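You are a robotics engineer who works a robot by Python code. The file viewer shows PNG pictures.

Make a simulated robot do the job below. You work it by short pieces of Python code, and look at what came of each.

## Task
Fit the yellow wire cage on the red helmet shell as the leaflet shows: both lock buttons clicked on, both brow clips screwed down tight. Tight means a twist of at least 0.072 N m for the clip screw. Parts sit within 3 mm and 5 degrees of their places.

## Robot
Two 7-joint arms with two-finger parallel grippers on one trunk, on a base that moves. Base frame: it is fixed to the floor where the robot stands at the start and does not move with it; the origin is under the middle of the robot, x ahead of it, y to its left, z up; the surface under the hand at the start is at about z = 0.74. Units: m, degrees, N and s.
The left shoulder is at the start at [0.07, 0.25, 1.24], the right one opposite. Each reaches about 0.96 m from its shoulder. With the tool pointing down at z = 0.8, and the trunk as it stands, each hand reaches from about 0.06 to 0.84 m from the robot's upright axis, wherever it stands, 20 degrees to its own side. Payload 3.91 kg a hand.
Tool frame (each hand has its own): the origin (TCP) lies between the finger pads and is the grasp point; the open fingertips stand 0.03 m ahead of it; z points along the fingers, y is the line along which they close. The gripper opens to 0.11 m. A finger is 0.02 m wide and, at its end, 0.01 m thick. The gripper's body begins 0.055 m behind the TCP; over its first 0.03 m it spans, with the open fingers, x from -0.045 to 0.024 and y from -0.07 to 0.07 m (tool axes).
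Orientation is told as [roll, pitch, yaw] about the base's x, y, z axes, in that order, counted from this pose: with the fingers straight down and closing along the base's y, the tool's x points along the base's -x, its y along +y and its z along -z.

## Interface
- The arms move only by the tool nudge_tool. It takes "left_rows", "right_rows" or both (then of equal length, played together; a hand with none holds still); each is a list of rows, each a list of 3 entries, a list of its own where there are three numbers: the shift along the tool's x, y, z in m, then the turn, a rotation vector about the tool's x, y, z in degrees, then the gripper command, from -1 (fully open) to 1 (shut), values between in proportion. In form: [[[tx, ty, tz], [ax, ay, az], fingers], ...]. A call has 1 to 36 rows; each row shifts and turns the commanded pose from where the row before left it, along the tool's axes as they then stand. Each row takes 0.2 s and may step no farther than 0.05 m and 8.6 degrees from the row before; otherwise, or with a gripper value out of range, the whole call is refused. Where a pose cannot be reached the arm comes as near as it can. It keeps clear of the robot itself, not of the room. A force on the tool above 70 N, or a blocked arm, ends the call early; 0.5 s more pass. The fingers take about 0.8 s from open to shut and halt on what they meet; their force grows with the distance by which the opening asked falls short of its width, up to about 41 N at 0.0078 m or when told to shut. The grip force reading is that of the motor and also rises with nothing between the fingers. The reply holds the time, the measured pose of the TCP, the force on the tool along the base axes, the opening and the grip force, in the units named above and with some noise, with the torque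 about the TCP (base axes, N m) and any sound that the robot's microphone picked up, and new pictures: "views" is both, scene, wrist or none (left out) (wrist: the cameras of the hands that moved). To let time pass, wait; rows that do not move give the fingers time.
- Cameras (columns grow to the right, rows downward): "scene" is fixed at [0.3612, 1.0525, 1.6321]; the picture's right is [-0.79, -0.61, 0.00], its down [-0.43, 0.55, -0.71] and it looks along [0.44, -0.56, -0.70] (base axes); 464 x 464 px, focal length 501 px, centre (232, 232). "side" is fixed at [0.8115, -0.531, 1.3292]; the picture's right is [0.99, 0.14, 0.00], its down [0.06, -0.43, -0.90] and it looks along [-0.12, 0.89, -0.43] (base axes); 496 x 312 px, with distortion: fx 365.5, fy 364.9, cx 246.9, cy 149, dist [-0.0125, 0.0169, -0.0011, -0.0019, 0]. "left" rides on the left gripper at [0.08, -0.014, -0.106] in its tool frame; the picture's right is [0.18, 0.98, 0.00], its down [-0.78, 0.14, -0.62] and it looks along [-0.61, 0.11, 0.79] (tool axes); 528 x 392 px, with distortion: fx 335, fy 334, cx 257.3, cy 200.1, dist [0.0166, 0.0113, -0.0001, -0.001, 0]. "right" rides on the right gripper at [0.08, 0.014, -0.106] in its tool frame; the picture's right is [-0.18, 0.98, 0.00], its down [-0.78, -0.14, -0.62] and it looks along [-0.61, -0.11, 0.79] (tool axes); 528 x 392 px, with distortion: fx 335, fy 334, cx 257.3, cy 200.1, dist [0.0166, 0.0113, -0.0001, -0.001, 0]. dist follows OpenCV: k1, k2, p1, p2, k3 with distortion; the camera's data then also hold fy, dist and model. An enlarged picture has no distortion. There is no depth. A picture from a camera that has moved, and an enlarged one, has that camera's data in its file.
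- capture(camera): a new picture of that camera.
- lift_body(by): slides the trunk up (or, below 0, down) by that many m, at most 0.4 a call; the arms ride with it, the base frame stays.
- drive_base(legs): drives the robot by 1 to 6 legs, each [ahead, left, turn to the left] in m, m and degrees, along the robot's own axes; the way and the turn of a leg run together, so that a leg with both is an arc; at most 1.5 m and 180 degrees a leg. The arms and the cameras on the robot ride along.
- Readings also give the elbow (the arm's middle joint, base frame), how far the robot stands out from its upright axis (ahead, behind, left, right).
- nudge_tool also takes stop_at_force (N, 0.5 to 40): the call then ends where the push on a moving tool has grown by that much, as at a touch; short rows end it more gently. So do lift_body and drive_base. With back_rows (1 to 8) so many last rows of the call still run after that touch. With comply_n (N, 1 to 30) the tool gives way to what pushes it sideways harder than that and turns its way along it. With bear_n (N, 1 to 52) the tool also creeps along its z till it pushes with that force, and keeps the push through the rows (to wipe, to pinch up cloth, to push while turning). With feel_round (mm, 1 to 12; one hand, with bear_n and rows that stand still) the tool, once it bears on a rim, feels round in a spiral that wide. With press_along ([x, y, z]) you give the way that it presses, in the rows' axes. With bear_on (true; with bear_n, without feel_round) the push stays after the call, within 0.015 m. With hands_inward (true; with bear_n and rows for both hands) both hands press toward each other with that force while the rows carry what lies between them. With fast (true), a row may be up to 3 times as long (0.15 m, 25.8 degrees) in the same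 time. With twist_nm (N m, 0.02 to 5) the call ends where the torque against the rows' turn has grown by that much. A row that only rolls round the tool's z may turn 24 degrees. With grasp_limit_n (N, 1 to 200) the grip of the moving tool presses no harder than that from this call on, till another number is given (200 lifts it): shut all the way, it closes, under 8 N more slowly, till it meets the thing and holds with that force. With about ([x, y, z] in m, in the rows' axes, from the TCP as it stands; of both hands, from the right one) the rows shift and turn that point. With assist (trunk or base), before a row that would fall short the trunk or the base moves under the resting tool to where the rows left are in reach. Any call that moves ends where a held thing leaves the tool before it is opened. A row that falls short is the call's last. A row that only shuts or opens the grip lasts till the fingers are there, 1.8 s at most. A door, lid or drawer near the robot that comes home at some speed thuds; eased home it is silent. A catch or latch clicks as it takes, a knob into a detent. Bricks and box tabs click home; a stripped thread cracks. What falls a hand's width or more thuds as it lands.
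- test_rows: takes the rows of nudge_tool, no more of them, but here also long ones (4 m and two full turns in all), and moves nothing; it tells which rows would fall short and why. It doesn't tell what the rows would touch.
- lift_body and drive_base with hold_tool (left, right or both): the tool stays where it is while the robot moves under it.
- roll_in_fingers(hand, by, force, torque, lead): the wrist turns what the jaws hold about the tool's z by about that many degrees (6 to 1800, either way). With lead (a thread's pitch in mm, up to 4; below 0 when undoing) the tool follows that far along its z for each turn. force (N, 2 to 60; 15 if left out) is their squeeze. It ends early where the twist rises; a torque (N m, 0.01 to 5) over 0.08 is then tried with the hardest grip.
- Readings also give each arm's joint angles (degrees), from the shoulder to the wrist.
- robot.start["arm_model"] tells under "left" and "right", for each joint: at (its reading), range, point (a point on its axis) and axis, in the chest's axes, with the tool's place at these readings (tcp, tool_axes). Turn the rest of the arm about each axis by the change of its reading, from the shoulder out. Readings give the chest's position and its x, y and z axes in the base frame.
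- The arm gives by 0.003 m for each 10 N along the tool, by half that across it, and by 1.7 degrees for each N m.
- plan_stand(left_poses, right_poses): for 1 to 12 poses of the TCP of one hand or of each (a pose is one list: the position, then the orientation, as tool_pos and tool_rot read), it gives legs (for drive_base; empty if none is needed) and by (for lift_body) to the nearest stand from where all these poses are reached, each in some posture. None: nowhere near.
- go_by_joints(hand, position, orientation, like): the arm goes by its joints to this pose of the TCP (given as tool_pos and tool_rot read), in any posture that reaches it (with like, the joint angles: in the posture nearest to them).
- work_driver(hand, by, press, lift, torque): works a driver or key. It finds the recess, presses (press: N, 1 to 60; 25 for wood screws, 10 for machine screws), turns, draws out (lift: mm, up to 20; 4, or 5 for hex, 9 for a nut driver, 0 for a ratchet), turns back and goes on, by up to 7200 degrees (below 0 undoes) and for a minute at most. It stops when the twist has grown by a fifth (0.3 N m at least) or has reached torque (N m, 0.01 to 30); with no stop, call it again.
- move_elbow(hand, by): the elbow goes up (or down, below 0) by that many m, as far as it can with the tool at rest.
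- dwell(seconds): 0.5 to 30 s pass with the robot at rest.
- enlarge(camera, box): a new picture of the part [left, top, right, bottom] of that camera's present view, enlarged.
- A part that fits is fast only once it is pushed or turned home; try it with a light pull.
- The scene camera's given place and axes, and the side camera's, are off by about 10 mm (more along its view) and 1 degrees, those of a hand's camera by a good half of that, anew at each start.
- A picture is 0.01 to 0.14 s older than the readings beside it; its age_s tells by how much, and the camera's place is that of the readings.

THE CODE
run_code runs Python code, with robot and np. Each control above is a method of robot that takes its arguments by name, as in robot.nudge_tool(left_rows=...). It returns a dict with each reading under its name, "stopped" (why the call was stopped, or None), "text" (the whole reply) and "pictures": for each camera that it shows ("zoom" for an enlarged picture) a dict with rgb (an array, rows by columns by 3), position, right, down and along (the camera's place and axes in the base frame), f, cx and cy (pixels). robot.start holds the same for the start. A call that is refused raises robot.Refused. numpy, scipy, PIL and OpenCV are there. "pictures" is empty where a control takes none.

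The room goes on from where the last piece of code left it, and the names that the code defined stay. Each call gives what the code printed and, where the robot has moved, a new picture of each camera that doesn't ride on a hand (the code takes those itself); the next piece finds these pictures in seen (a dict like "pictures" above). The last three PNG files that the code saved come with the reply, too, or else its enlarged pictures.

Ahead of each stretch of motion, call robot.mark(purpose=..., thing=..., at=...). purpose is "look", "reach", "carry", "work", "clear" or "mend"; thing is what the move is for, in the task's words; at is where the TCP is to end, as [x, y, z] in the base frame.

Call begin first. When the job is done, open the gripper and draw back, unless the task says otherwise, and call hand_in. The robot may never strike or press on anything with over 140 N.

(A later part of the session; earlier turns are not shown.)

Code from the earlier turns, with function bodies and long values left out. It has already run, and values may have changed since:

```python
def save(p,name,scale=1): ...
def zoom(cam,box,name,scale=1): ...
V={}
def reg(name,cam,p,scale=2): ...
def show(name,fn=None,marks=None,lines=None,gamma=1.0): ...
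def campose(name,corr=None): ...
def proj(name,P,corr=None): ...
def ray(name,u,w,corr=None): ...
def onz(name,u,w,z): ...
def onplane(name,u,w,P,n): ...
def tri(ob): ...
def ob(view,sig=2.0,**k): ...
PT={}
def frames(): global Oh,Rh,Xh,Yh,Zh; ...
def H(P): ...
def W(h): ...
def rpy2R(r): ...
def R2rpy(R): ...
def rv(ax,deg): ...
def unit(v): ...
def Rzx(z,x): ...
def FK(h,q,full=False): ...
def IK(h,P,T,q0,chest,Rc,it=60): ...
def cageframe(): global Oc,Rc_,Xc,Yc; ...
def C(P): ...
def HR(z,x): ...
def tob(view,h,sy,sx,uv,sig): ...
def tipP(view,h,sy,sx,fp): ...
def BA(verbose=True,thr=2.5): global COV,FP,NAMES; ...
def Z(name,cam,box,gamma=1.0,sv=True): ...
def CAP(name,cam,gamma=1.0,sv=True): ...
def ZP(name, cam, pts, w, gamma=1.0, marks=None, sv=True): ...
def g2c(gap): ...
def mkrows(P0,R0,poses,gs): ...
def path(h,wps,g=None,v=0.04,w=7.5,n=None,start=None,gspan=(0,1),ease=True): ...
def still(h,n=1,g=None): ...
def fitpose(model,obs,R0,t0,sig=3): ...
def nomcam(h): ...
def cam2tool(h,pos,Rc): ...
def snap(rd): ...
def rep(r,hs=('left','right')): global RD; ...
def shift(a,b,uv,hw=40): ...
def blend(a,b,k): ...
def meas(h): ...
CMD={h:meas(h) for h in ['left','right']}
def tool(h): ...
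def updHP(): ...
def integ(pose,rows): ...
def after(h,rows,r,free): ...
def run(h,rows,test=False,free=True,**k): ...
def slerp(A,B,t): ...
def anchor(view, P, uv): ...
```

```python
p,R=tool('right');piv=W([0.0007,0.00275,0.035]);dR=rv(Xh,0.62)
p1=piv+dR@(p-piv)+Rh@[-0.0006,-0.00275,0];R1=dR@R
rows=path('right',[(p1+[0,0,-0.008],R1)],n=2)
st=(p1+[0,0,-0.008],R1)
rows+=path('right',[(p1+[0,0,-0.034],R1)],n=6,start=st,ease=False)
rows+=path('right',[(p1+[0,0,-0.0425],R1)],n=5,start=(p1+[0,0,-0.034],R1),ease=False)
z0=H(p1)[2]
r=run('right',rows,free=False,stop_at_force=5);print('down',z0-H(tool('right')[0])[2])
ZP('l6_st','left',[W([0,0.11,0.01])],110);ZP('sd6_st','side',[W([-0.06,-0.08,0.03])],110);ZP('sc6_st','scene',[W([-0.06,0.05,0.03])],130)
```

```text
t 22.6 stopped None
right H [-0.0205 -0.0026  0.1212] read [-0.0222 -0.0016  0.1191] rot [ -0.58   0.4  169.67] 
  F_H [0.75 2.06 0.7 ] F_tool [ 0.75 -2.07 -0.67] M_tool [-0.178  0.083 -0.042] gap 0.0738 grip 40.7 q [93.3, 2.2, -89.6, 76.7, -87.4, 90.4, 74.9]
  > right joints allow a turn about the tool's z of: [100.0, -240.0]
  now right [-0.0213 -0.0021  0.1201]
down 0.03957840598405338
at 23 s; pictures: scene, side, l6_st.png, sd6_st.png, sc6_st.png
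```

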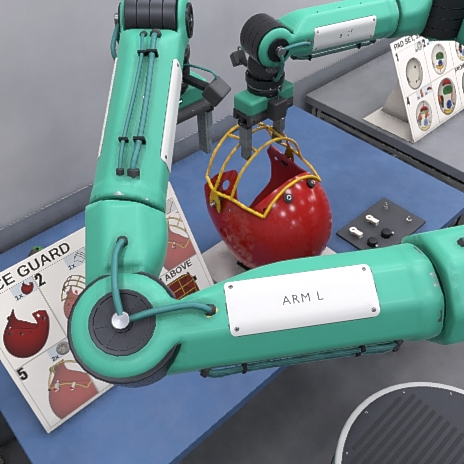

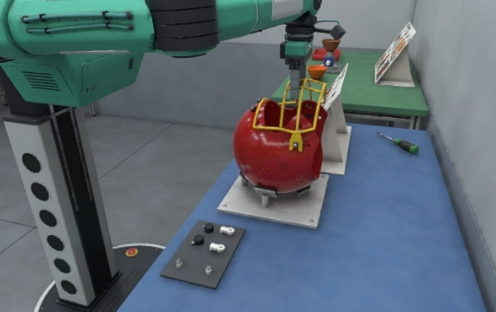

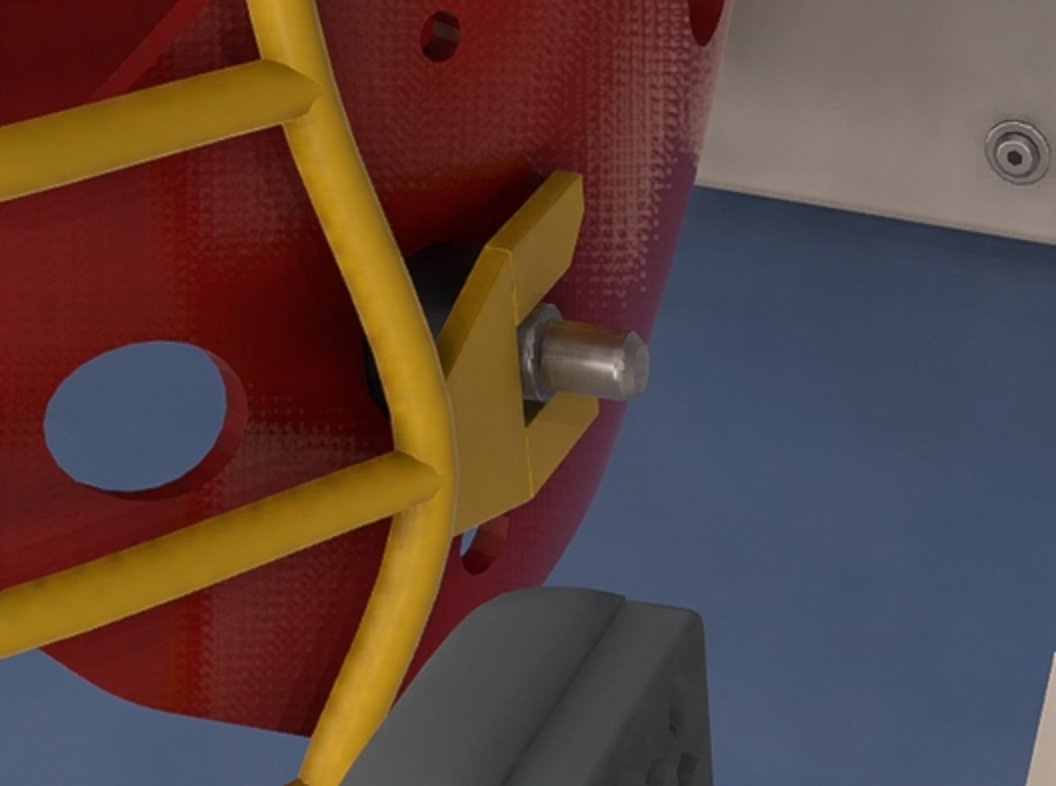

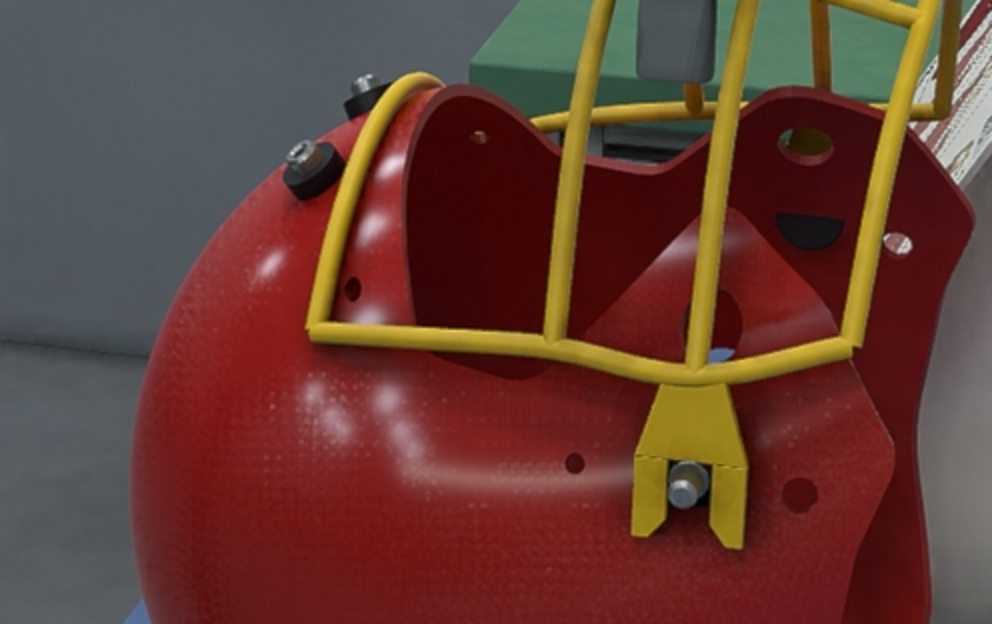

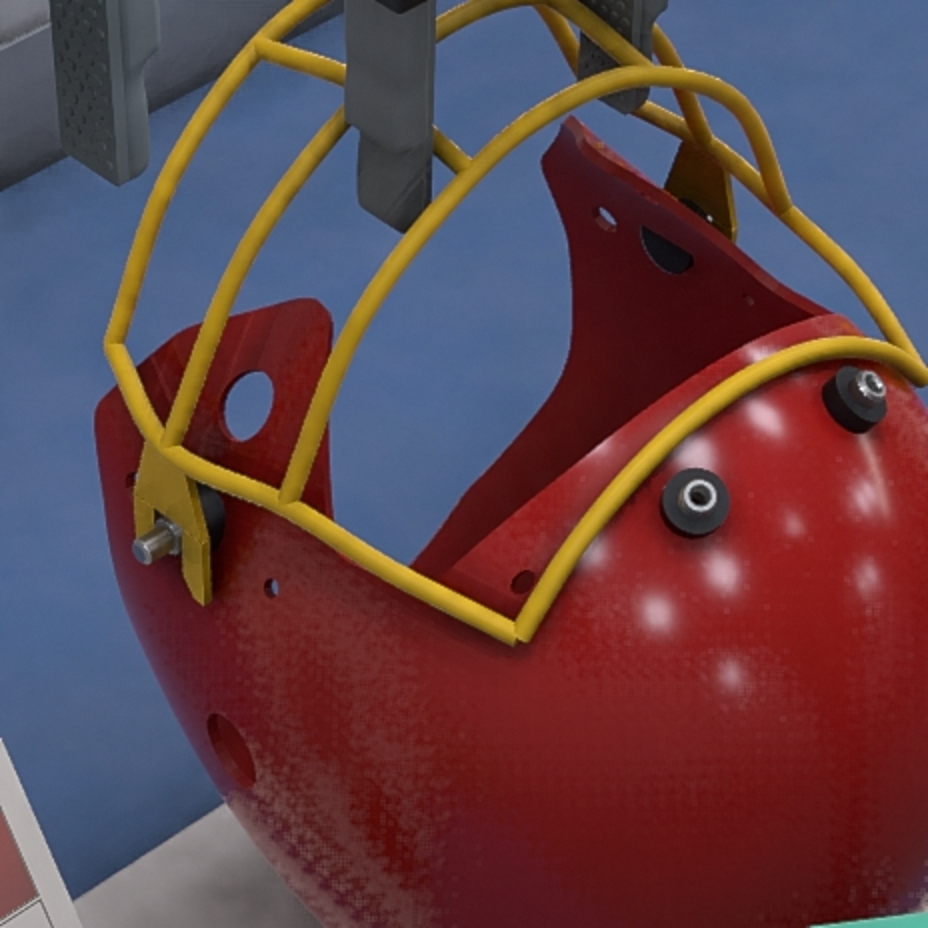

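```python
p,R=tool('right')
robot.mark(purpose='clear',thing='yellow wire cage',at=list(p+[0,0,0.12]))
r=run('right',still('right',1,g2c(0.092)),free=False)
r=robot.lift_body(by=0.12,);rep(r)
for h in ['left','right']: CMD[h]=meas(h)
print(r['chest position'])
ZP('sd7_st','side',[W([-0.06,-0.08,0.03])],110);ZP('sc7_st','scene',[W([-0.06,0.05,0.03])],130);CAP('r7_full','right')
```

```text
t 24.1 stopped None
right H [-0.0194 -0.0032  0.1191] read [-0.0203 -0.0025  0.1187] rot [ -0.46   0.33 169.46] 
  F_H [-0.16 -0.23 -0.1 ] F_tool [-0.16  0.23  0.1 ] M_tool [0.012 0.008 0.01 ] gap 0.0918 grip 0.0 q [93.3, 2.1, -89.6, 76.5, -87.3, 90.6, 74.8]
  > left_mean force: [-0.2, -0.25, -0.11]
  > right_mean force: [0.19, 0.67, -0.67]
  > right joints allow a turn about the tool's z of: [100.0, -240.0]
  now right [-0.0199 -0.0028  0.1189]
t 26.0 stopped None
left H [-0.0849  0.2474  0.3612] read [-0.0838  0.2477  0.3603] rot [-0.16  0.27 -9.93] 
  F_H [0.34 0.37 0.4 ] F_tool [-0.34  0.36 -0.4 ] M_tool [ 0.016 -0.023  0.   ] gap 0.1101 grip 0.2 q [85.9, 60.1, -60.4, 106.4, 95.7, -115.4, 47.1]
right H [-0.0188 -0.0027  0.2384] read [-0.0199 -0.0024  0.2385] rot [ -0.43   0.25 169.59] 
  F_H [-0.26  0.87 -0.5 ] F_tool [-0.26 -0.86  0.51] M_tool [ 0.016 -0.023  0.01 ] gap 0.0918 grip 0.0 q [93.2, 2.0, -89.5, 76.4, -87.3, 90.7, 74.7]
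[0.2239, 0.3623, 1.3571]
at 26 s; pictures: scene, side, sd7_st.png, sc7_st.png, r7_full.png
```

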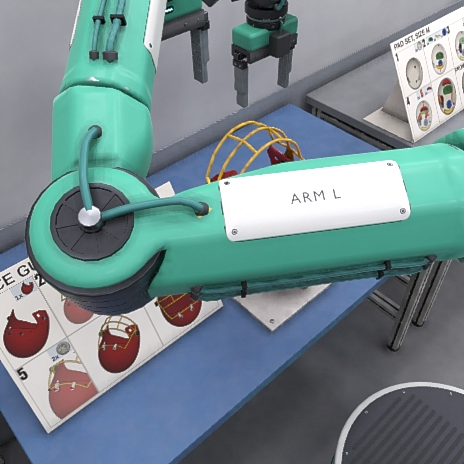

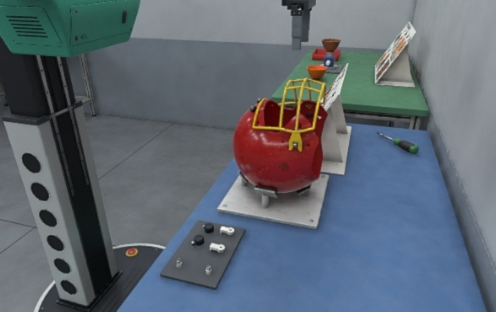

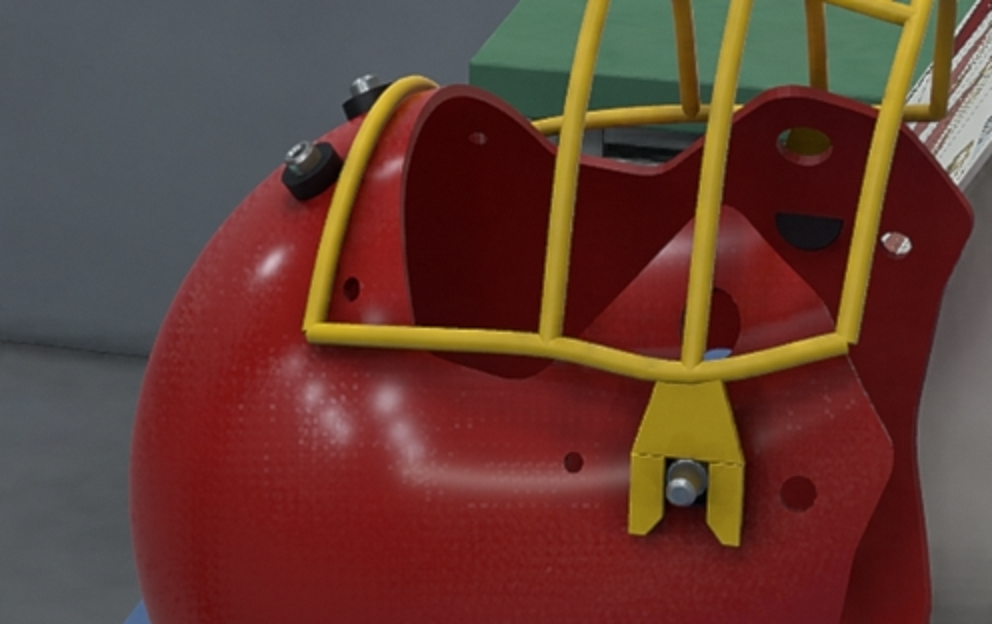

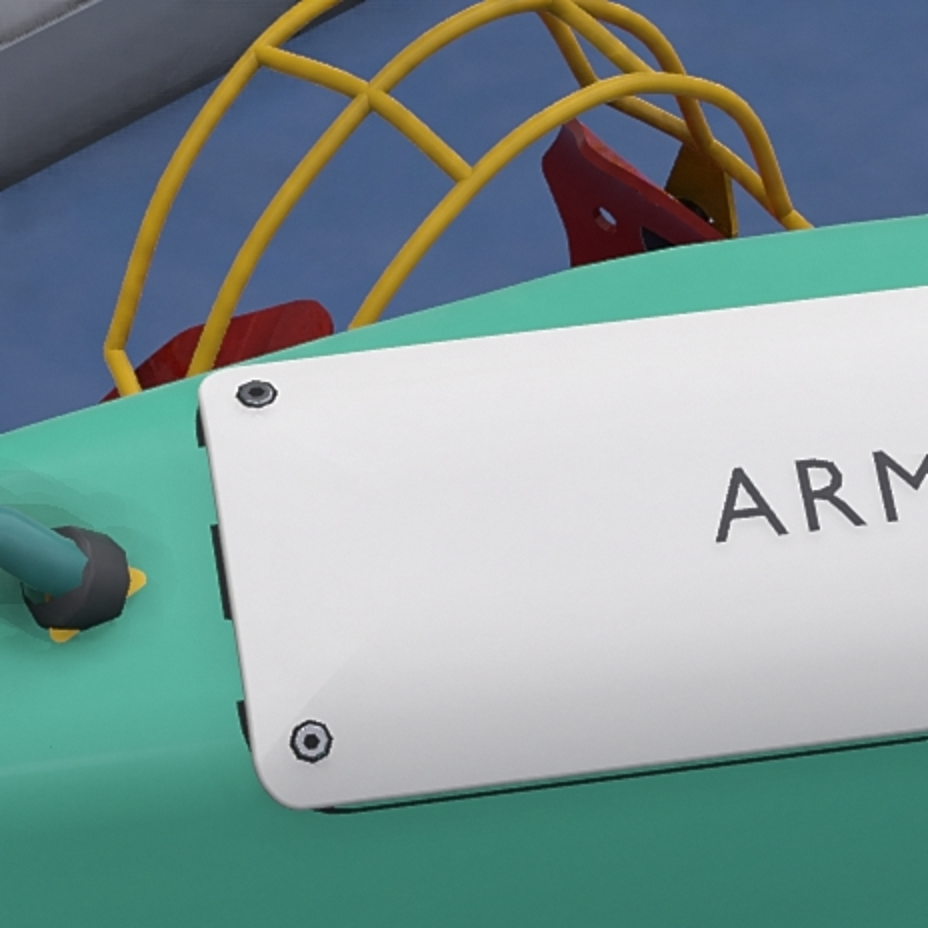

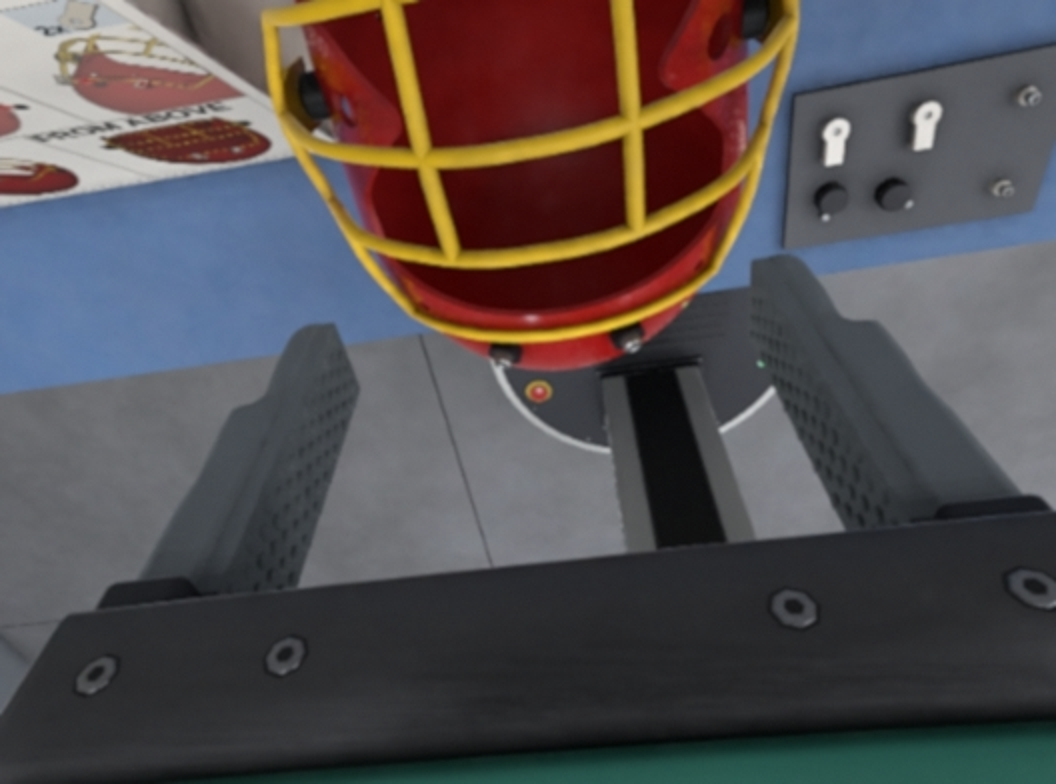

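```python
Z('r7_tray','right',[385,25,528,131],gamma=0.8);Z('r7_posts','right',[235,140,335,214],gamma=0.8)
for n in ['b1','b2','clip1','clip2','scrA','scrB','pg1','pg2']: print(n,proj('r7_tray',PT[n]))
for n in ['poL','poR','boL','boR']: print(n,proj('r7_posts',PT[n]))
print('button dia',np.linalg.norm(onz('sc_btn',478,205,0.758)-onz('sc_btn',682,225,0.758)),np.linalg.norm(onz('sd_btn',187,400,0.758)-onz('sd_btn',364,400,0.758)))
```

```text
b1 [465.4973 554.1624]
b2 [238.6746 567.1481]
clip1 [576.0374 252.066 ]
clip2 [247.7203 308.5898]
scrA [864.4104 534.2628]
scrB [953.5135 198.396 ]
pg1 [512.8743 575.8047]
pg2 [210.6838 623.3173]
poL [162.9627 457.9347]
poR [859.4442 365.4241]
boL [172.8558 412.1716]
boR [837.0015 328.6784]
button dia 0.026324903181665162 0.025061741133175896
at 26 s; pictures: r7_tray.png, r7_posts.png
```

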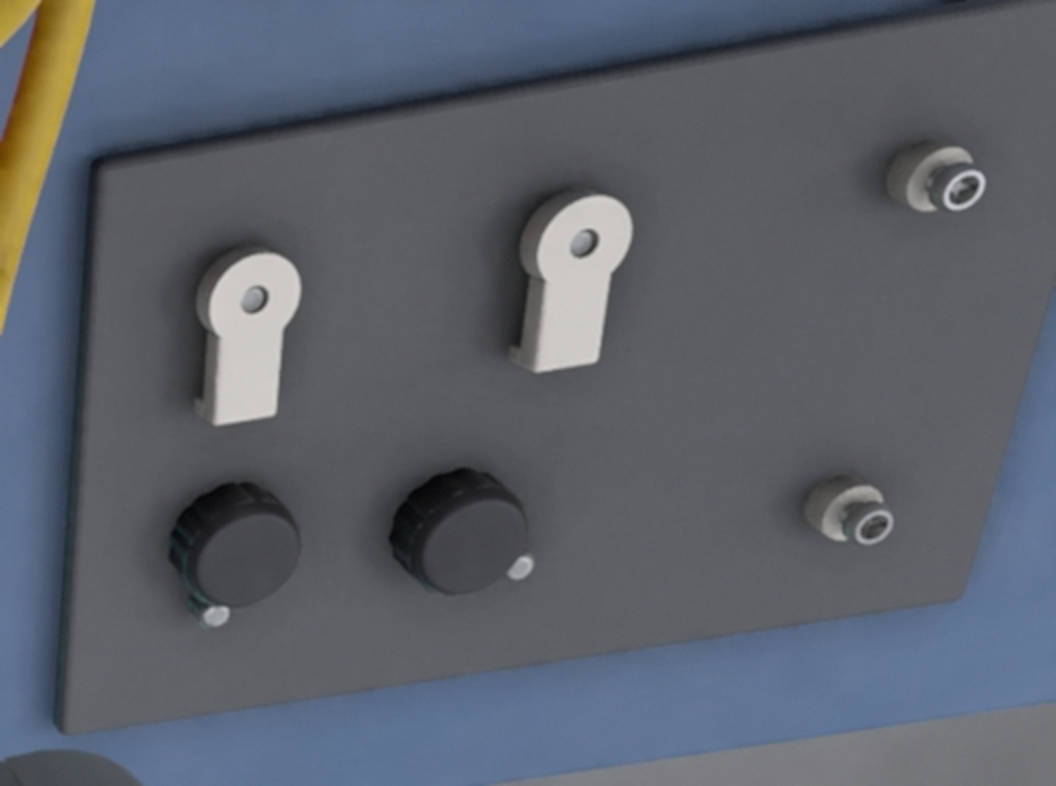

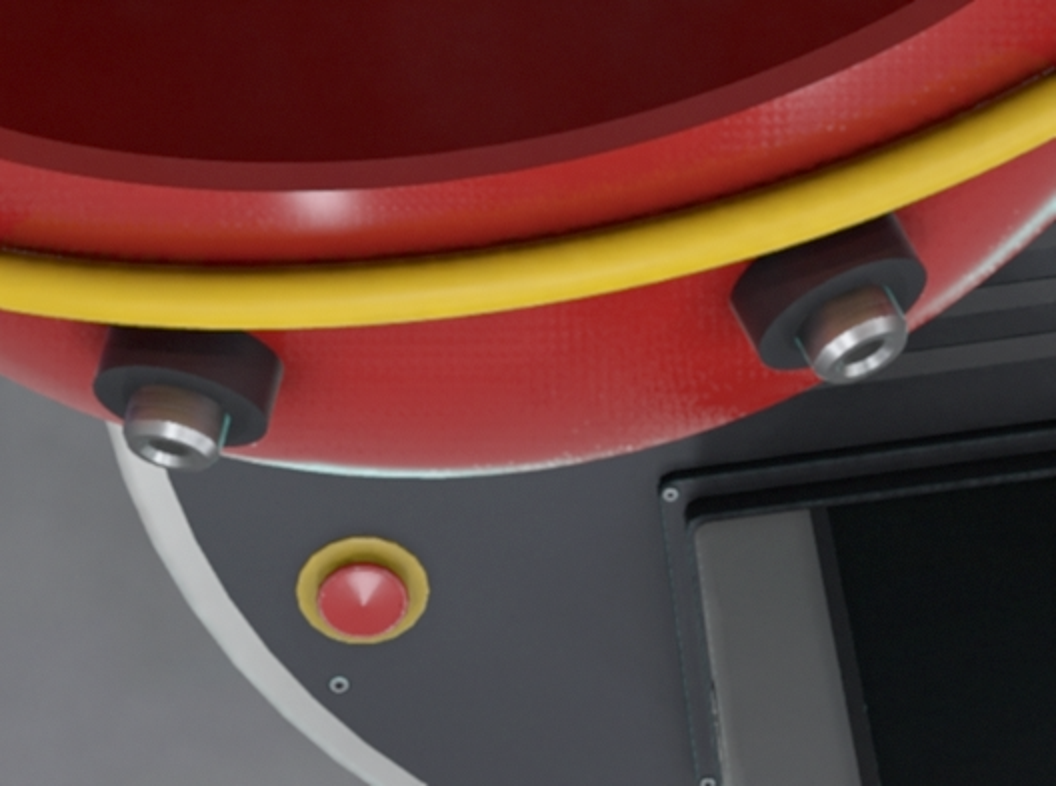

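```python
ob('r7_tray',2,clip2=(254,299),clip1=(584,242),b2=(246,557),b1=(473,545),pg1=(521,567),pg2=(217,615),scrB=(962,189),scrA=(873,526))
ob('r7_posts',2.5,poL=(170,448),poR=(865,357),boL=(180,405),boR=(844,313))
BA(['stL','stR','poL','poR','b1','b2','clip1','clip2','scrA','scrB']);frames()
for n in ['b1','b2','pg1','pg2','clip1','clip2','scrA','scrB','poL','poR']: print(n,H(PT[n]))
for s in 'LR':
    d=H(PT['po'+s])-H(PT['bo'+s]);print(s,d,unit(d))
def Rpsi(psi): return rv([0,0,1],psi)@HR([0,0,-1],[-1,0,0])
Rb1=Rpsi(-140);Pb1=PT['b1']+[0,0,0.03-0.0115]
p,R=tool('right')
wps=[(W([-0.09,-0.17,0.20]),slerp(R,Rb1,0.5)),(Pb1+[0,0,0.16],Rb1),(Pb1+[0,0,0.024],Rb1)]
rows=path('right',wps,g=g2c(0.035),v=0.035,gspan=(0.2,0.8))
t=run('right',rows,test=True);print(t.keys())
if 'every row' in t['text']:
    robot.mark(purpose='reach',thing='lock button',at=list(Pb1))
    r=run('right',rows)
    ZP('r8_b','right',[PT['b1'],Pb1+[0,0,-0.006]],230,gamma=0.7,marks={n:PT[n] for n in ['b1','b2','pg1','pg2','clip1','clip2']})
    ZP('sd8_b','side',[PT['b1']+[0,0,0.01]],90,gamma=0.7,marks={n:PT[n] for n in ['b1','b2']})
```

```text
rms 0.49678081962816073 FP [ 9.659   0.6259 29.8845]
scene [ 8.69 -3.47  2.02] [ 0.29  0.84 -0.58] sd [1.3 1.4 1.8]
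side [ 4.98  3.98 -2.18] [ 0.39 -0.   -0.69] sd [1.5 1.6 1.3]
left [ 2.86 -7.59 -4.42] [ 0.06  0.14 -0.25] sd [0.4 0.7 1.1]
right [-5.63 -2.35  2.56] [-0.29  0.16  0.53] sd [0.3 0.6 1.1]
 grp l0 [-0.4   0.08  0.39] [-0.007  0.054 -0.024]
 grp l1 [0.28 0.41 0.26] [ 0.039 -0.035  0.006]
 grp r0 [ 0.18 -0.51 -0.13] [-0.068 -0.027  0.013]
 grp r1 [ 0.3  -0.29 -0.29] [-0.026 -0.034  0.024]
 grp r2 [ 0.05  0.4  -0.01] [0.034 0.01  0.009]
 grp r7 [-0.16  0.31  0.04] [ 0.041  0.031 -0.009]
b1 [0.608  0.1302 0.7616] sd mm [0.5 0.6 1.3]
b2 [0.6218 0.177  0.7612] sd mm [0.5 0.6 1.3]
clip1 [0.666  0.1061 0.7586] sd mm [0.5 0.5 1.3]
clip2 [0.6774 0.1702 0.7587] sd mm [0.5 0.5 1.3]
poL [0.7214 0.4204 1.0126] sd mm [0.4 0.5 1.1]
poR [0.7091 0.3534 1.013 ] sd mm [0.4 0.4 1.1]
scrA [0.5841 0.0497 0.7632] sd mm [0.5 0.6 1.3]
scrB [0.6531 0.0374 0.7632] sd mm [0.5 0.5 1.3]
stL [0.8658 0.4824 0.9585] sd mm [0.7 0.7 1.4]
stR [0.8235 0.2458 0.9592] sd mm [0.5 0.5 1.2]
b1 [-0.1917 -0.272  -0.1973]
b2 [-0.1864 -0.2235 -0.1976]
pg1 [-0.2012 -0.2858 -0.2027]
pg2 [-0.2014 -0.2207 -0.2028]
clip1 [-0.1304 -0.2855 -0.2002]
clip2 [-0.1305 -0.2204 -0.2001]
scrA [-0.201  -0.3555 -0.1956]
scrB [-0.131  -0.3554 -0.1956]
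poL [-0.1312  0.0336  0.0538]
poR [-0.1315 -0.0344  0.0542]
L [-0.0022  0.0013  0.0042] [-0.4376  0.2653  0.8591]
R [-0.0023 -0.0015  0.0043] [-0.4463 -0.2892  0.8469]
19 rows; test: every row is in reach
dict_keys(['stopped', 'text', 'every row is in reach', 'pictures'])
t 30.3 stopped None
right H [-0.1913 -0.2725 -0.1535] read [-0.1935 -0.2718 -0.1549] rot [  -0.29    0.29 -150.08] 
  F_H [ 0.01 -0.61 -0.2 ] F_tool [-0.39  0.47  0.2 ] M_tool [-0.05   0.006  0.03 ] gap 0.0348 grip 0.0 q [60.8, 36.3, -112.3, 103.2, -126.9, 60.1, 42.0]
  > right joints allow a turn about the tool's z of: [180.0, -230.0]
  meas-cmd mm (H) [-0.72 -0.2   0.52] deg [ 0.35 -0.03  0.11]
  now right [-0.1919 -0.272  -0.1546]
at 30 s; pictures: scene, side, r8_b.png, sd8_b.png
```

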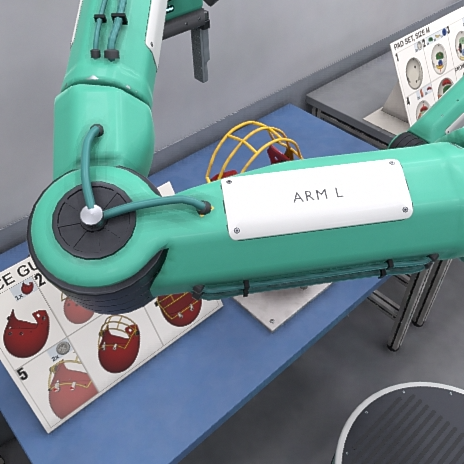

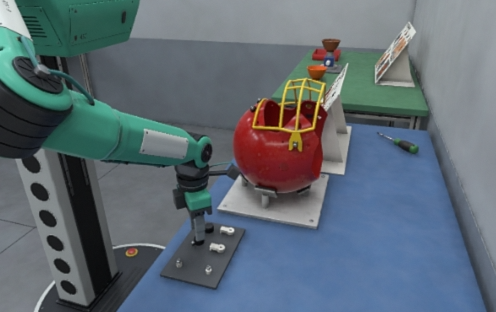

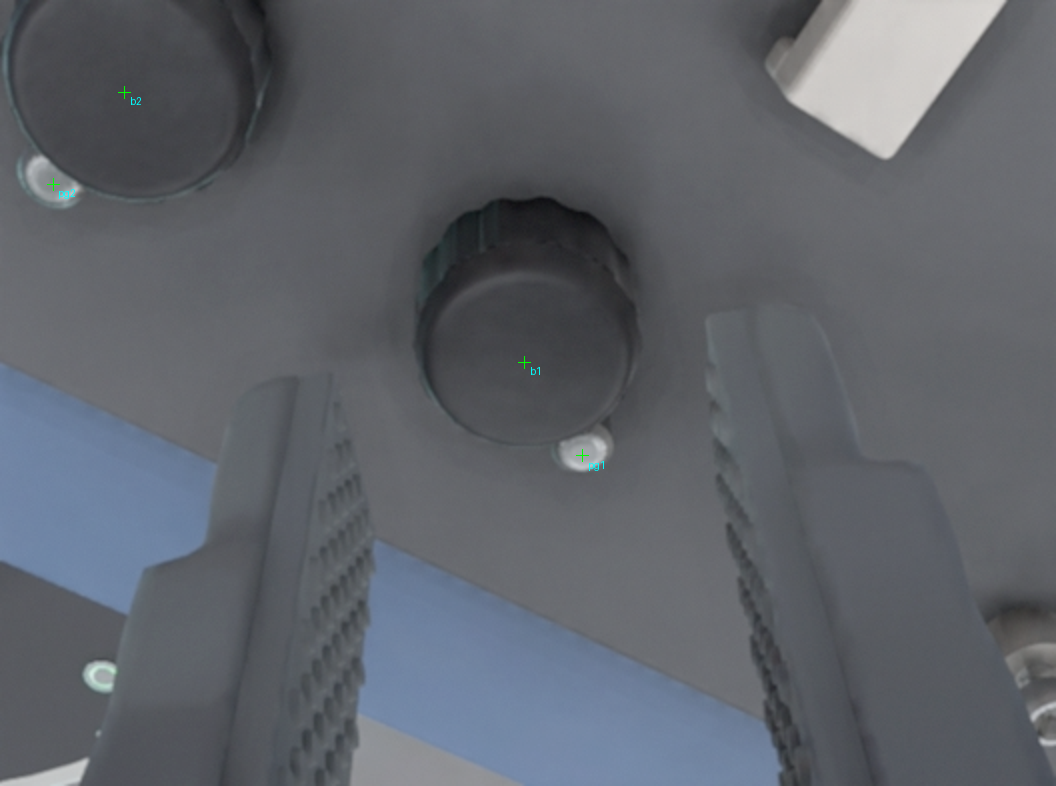

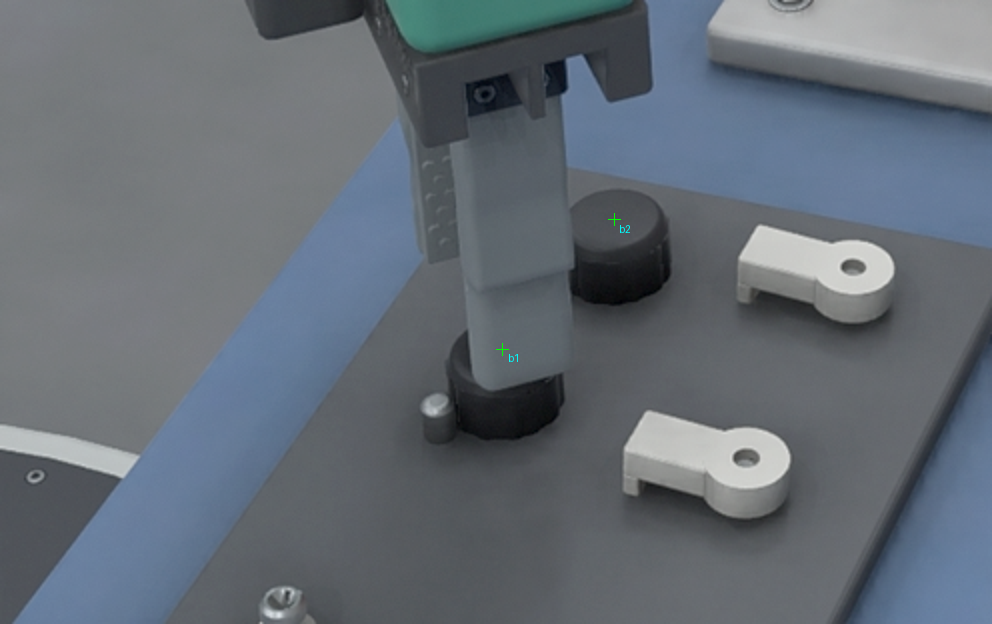

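```python
print('tray corner',H(tri([('r7_tray',99,163),('sd_tray',791,141),('l0_tray',912,712),('r0_tray',875,501),('sc_tray',55,490)])))
ztray=tri([('r7_tray',99,163),('sd_tray',791,141),('l0_tray',912,712),('r0_tray',875,501),('sc_tray',55,490)])[2];print(ztray,PT['b1'][2]-ztray)
def intool(view,h,P):
    p,R,g=V[view]['hands'][h];return R.T@(P-p)
bt=intool('r8_b','right',onz('r8_b',528,357,PT['b1'][2]));print('button top in tool',bt)
p,R=tool('right');depth=min(0.0110,PT['b1'][2]-ztray-0.0035)
Pb1=p+R@[bt[0],bt[1],0];Pb1[2]=PT['b1'][2]+0.03-depth;print(depth,H(Pb1))
rows=path('right',[(Pb1,Rb1)],v=0.008)+still('right',1)+still('right',1,1.0)
r=run('right',rows)
Z('r9_b','right',[190,110,350,229],gamma=0.7)
```

```text
tray corner [-0.1015 -0.191  -0.2137]
0.7451604573354508 0.01640198108820068
button top in tool [ 0.0005 -0.      0.0437]
0.011 [-0.1916 -0.2717 -0.1783]
t 32.2 stopped None
right H [-0.1901 -0.2712 -0.1775] read [-0.191  -0.2694 -0.1781] rot [  -0.08    0.37 -150.09] 
  F_H [ 0.37  0.78 -0.3 ] F_tool [ 0.78 -0.36  0.31] M_tool [0.012 0.019 0.   ] gap 0.0233 grip 41.1 q [58.6, 34.7, -112.3, 99.4, -127.8, 58.3, 41.2]
  > left_mean force: [0.18, -0.31, 0.05]
  > right_mean force: [-0.13, 0.21, 0.18]
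  > right joints allow a turn about the tool's z of: [180.0, -230.0]
  meas-cmd mm (H) [1.04 1.44 0.44] deg [ 0.29 -0.13  0.16]
  now right [-0.1912 -0.2712 -0.1781]
at 32 s; pictures: scene, side, r9_b.png
```

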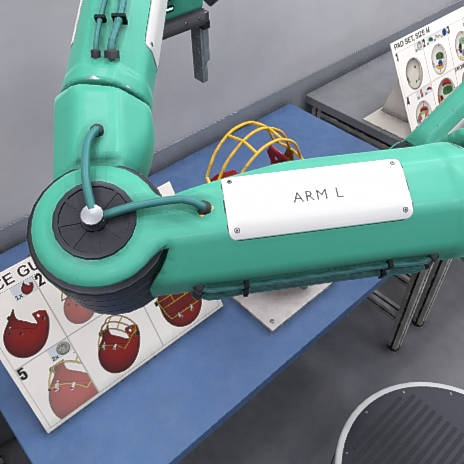

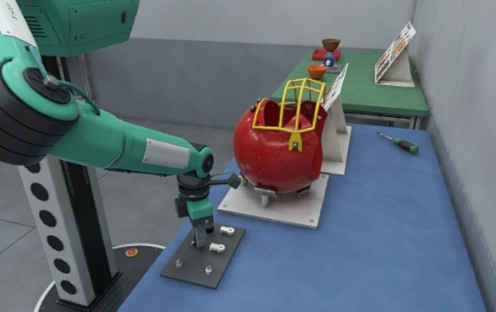

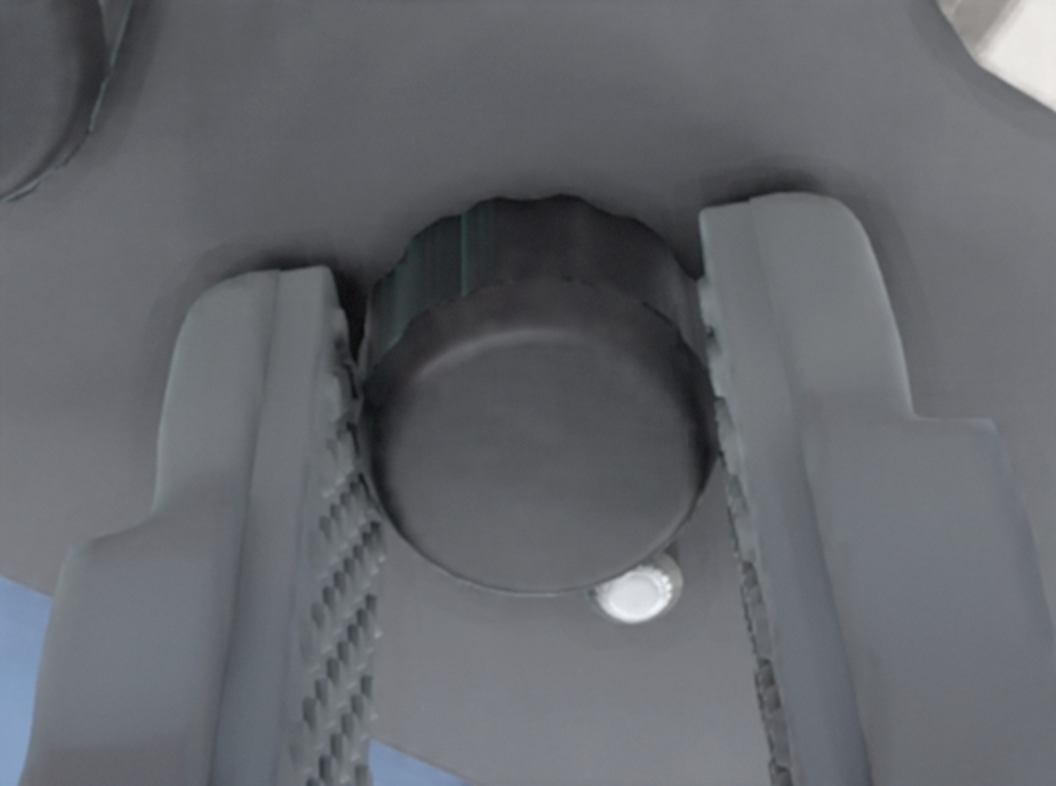

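```python
def rayT(view,h,uv):
    p,R,g=V[view]['hands'][h];o,d=ray(view,*uv);return R.T@(o-p),R.T@d
def onT(view,h,uv,z):
    o,d=rayT(view,h,uv);return o+d*(z-o[2])/d[2]
def circT(view,h,c,r,ax=(0,0,1),n=48):
    p,R,g=V[view]['hands'][h];B=Rzx(ax,[1,0.01,0.02]);return [p+R@(np.array(c)+B@[r*np.cos(a),r*np.sin(a),0]) for a in np.linspace(0,2*np.pi,n)]
def circW(c,r,ax,n=48):
    B=Rzx(ax,[0.3,0.5,0.7]);return [np.array(c)+B@[r*np.cos(a),r*np.sin(a),0] for a in np.linspace(0,2*np.pi,n)]
print(onT('r9_b','right',(542,458),0.019))
bR=np.array([0.0,0.0,0.0354])
show('r9_b','a.png',gamma=0.7,lines=[circT('r9_b','right',[0,0,0.0354],0.0125),circT('r9_b','right',[0,0,0.0232],0.0122),circT('r9_b','right',[0,0,0.019],0.0098)])
RsR=HR([0,1,0],[0,0,1]);PsR=PT['stR']-Yh*0.028-RsR@bR
p,R=tool('right')
wps=[(p+[0,0,0.04],R),(W([-0.11,-0.26,-0.04]),slerp(R,RsR,0.5)),(PsR-Yh*0.025,RsR),(PsR,RsR)]
rows=path('right',wps,v=0.03,w=6.5)
t=run('right',rows,test=True)
```

```text
[-0.001   0.0002  0.019 ]
20 rows; test: every row is in reach
at 32 s; pictures: scene, side, a.png
```

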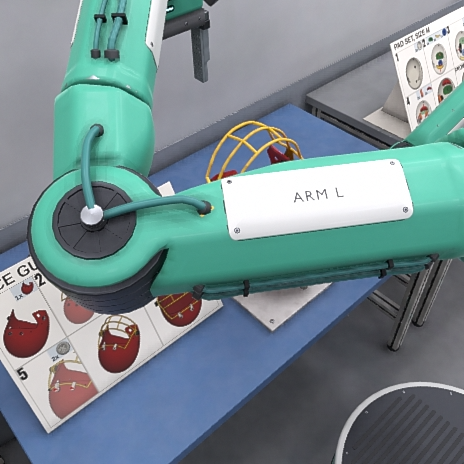

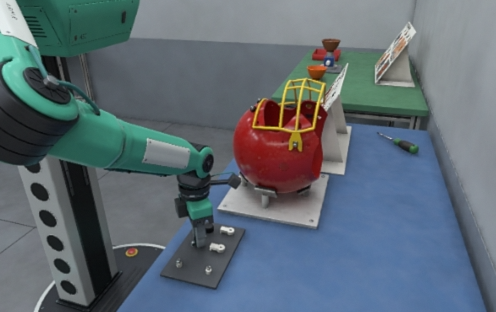

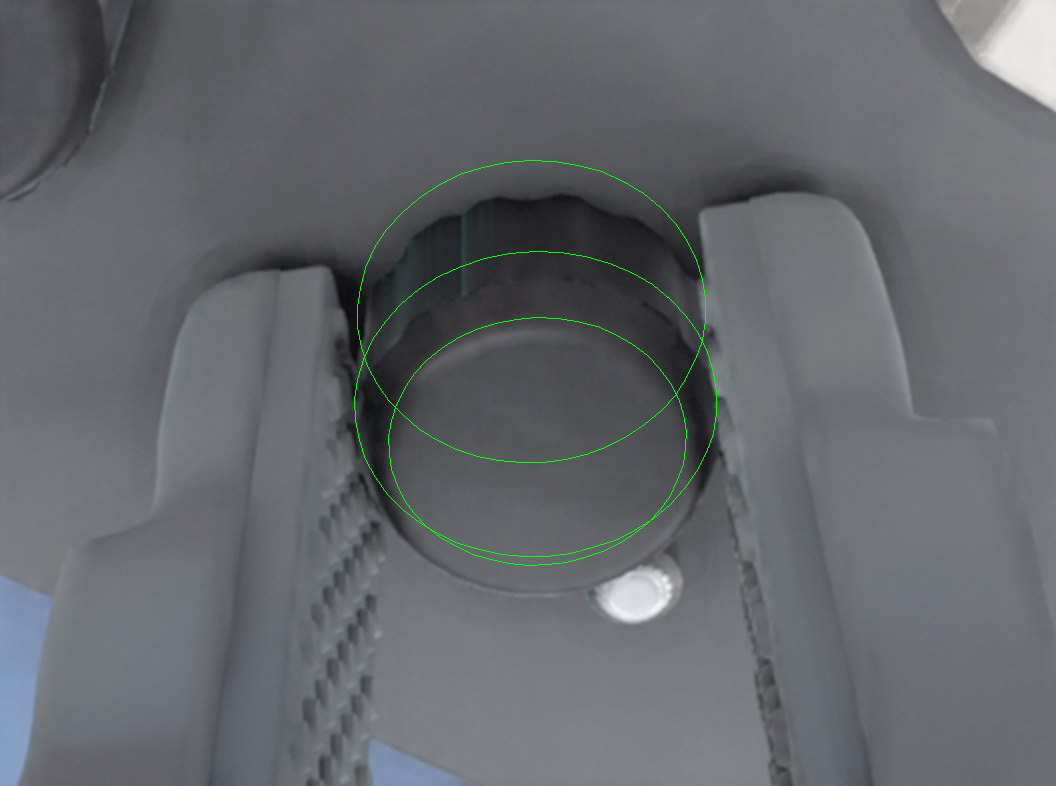

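```python
dz=PT['b1'][2]-PT['pg1'][2]
print('peg r8',onT('r8_b','right',(585,451),0.0432+dz),'peg r9',onT('r9_b','right',(637,597),0.0193+dz))
def btnmodel(view,h,c,R=np.eye(3),Hh=0.0155):
    # c: centre of the socket face, tool axes; R[:,2]: axis toward the socket
    a=R[:,2];c=np.array(c)
    return [circT(view,h,c,0.0122,a),circT(view,h,c-a*(Hh-0.0042),0.0120,a),circT(view,h,c-a*(Hh-0.001),0.0108,a)]
show('r8_b','a.png',gamma=0.7,lines=btnmodel('r8_b','right',[-0.0005,0,0.0587]))
show('r9_b','b.png',gamma=0.7,lines=btnmodel('r9_b','right',[-0.002,0.0002,0.0348]))
```

```text
peg r8 [-0.0155  0.0044  0.0487] peg r9 [-0.0181  0.0048  0.0248]
at 32 s; pictures: a.png, b.png
```

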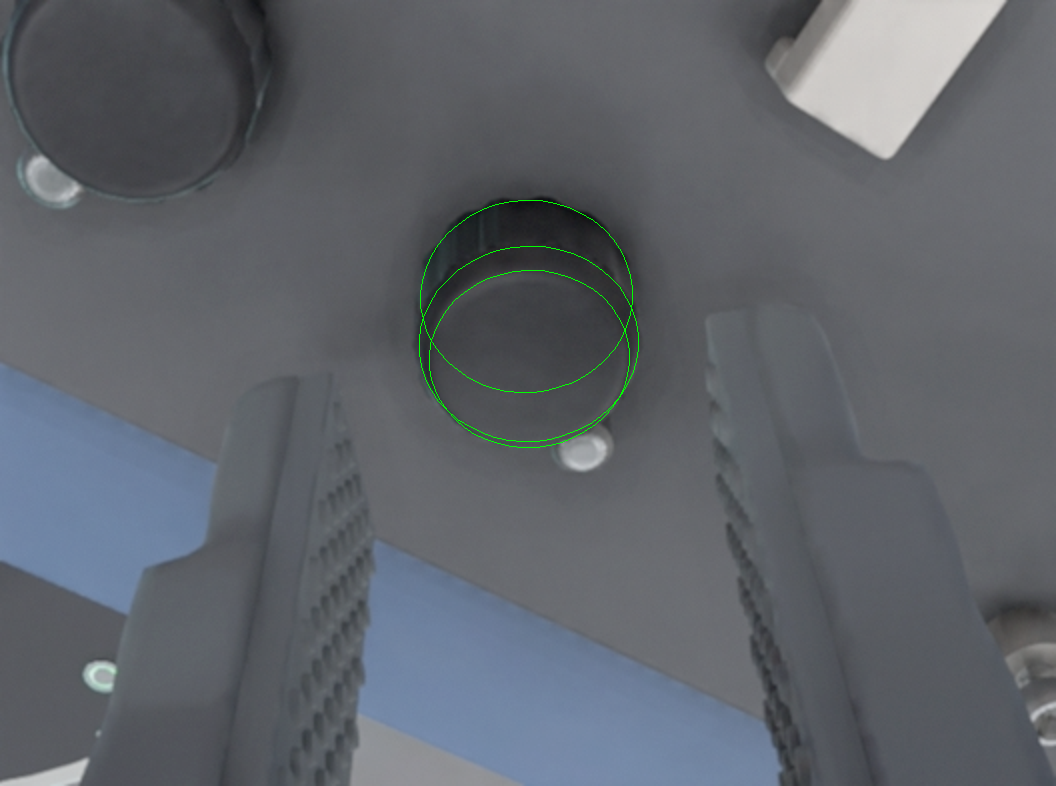

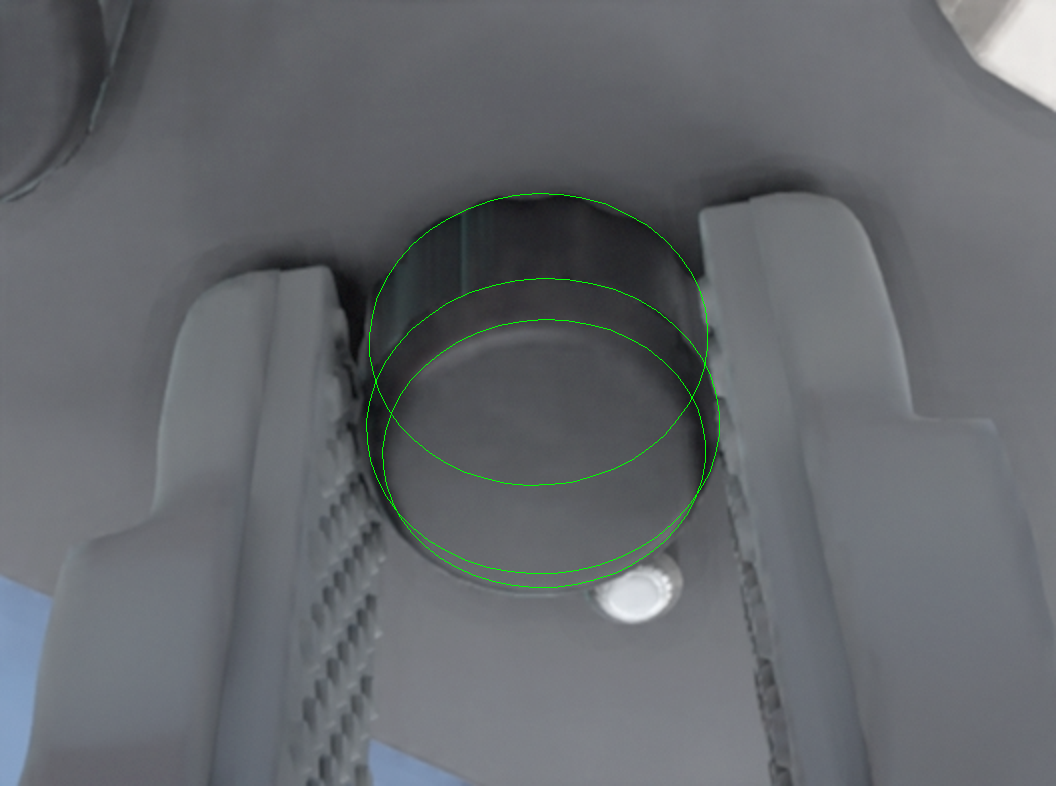

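```python
CMD['right']=meas('right')
bR=np.array([-0.0023,-0.0001,0.0348])
PsR=PT['stR']-Yh*0.026-RsR@bR
p,R=tool('right')
wps=[(p+[0,0,0.04],R),(W([-0.11,-0.26,-0.04]),slerp(R,RsR,0.5)),(PsR-Yh*0.025,RsR),(PsR,RsR)]
rows=path('right',wps,v=0.03,w=6.5)
robot.mark(purpose='carry',thing='lock button',at=list(PT['stR']+Yh*0.01-RsR@bR))
r=run('right',rows)
Z('r10_b','right',[170,50,370,198],gamma=0.7,sv=False)
show('r10_b',gamma=0.7,lines=btnmodel('r10_b','right',bR)+[circW(PT['stR'],0.003,Yh),circW(PT['stR']+Yh*0.0104,0.0055,Yh)])
print(r['right_elbow'],H(r['right_elbow']))
```

```text
t 36.6 stopped None
right H [-0.     -0.1797  0.0015] read [-0.0012 -0.1799  0.001 ] rot [ 18.25  89.92 -82.18] 
  F_H [-0.12  0.08  0.7 ] F_tool [ 0.7  -0.12  0.08] M_tool [-0.02  -0.031  0.004] gap 0.0233 grip 40.9 q [38.2, 28.3, -58.9, 65.5, -31.4, 60.3, -109.6]
  > right joints allow a turn about the tool's z of: [320.0, -70.0]
  meas-cmd mm (H) [-0.69  1.19 -1.4 ] deg [-0.12 -0.07 -0.26]
  now right [-0.0001 -0.1806  0.0022]
[0.4417, -0.1074, 1.0809] [-0.3135 -0.5352  0.1221]
at 37 s; pictures: scene, side, r10_b.png
```

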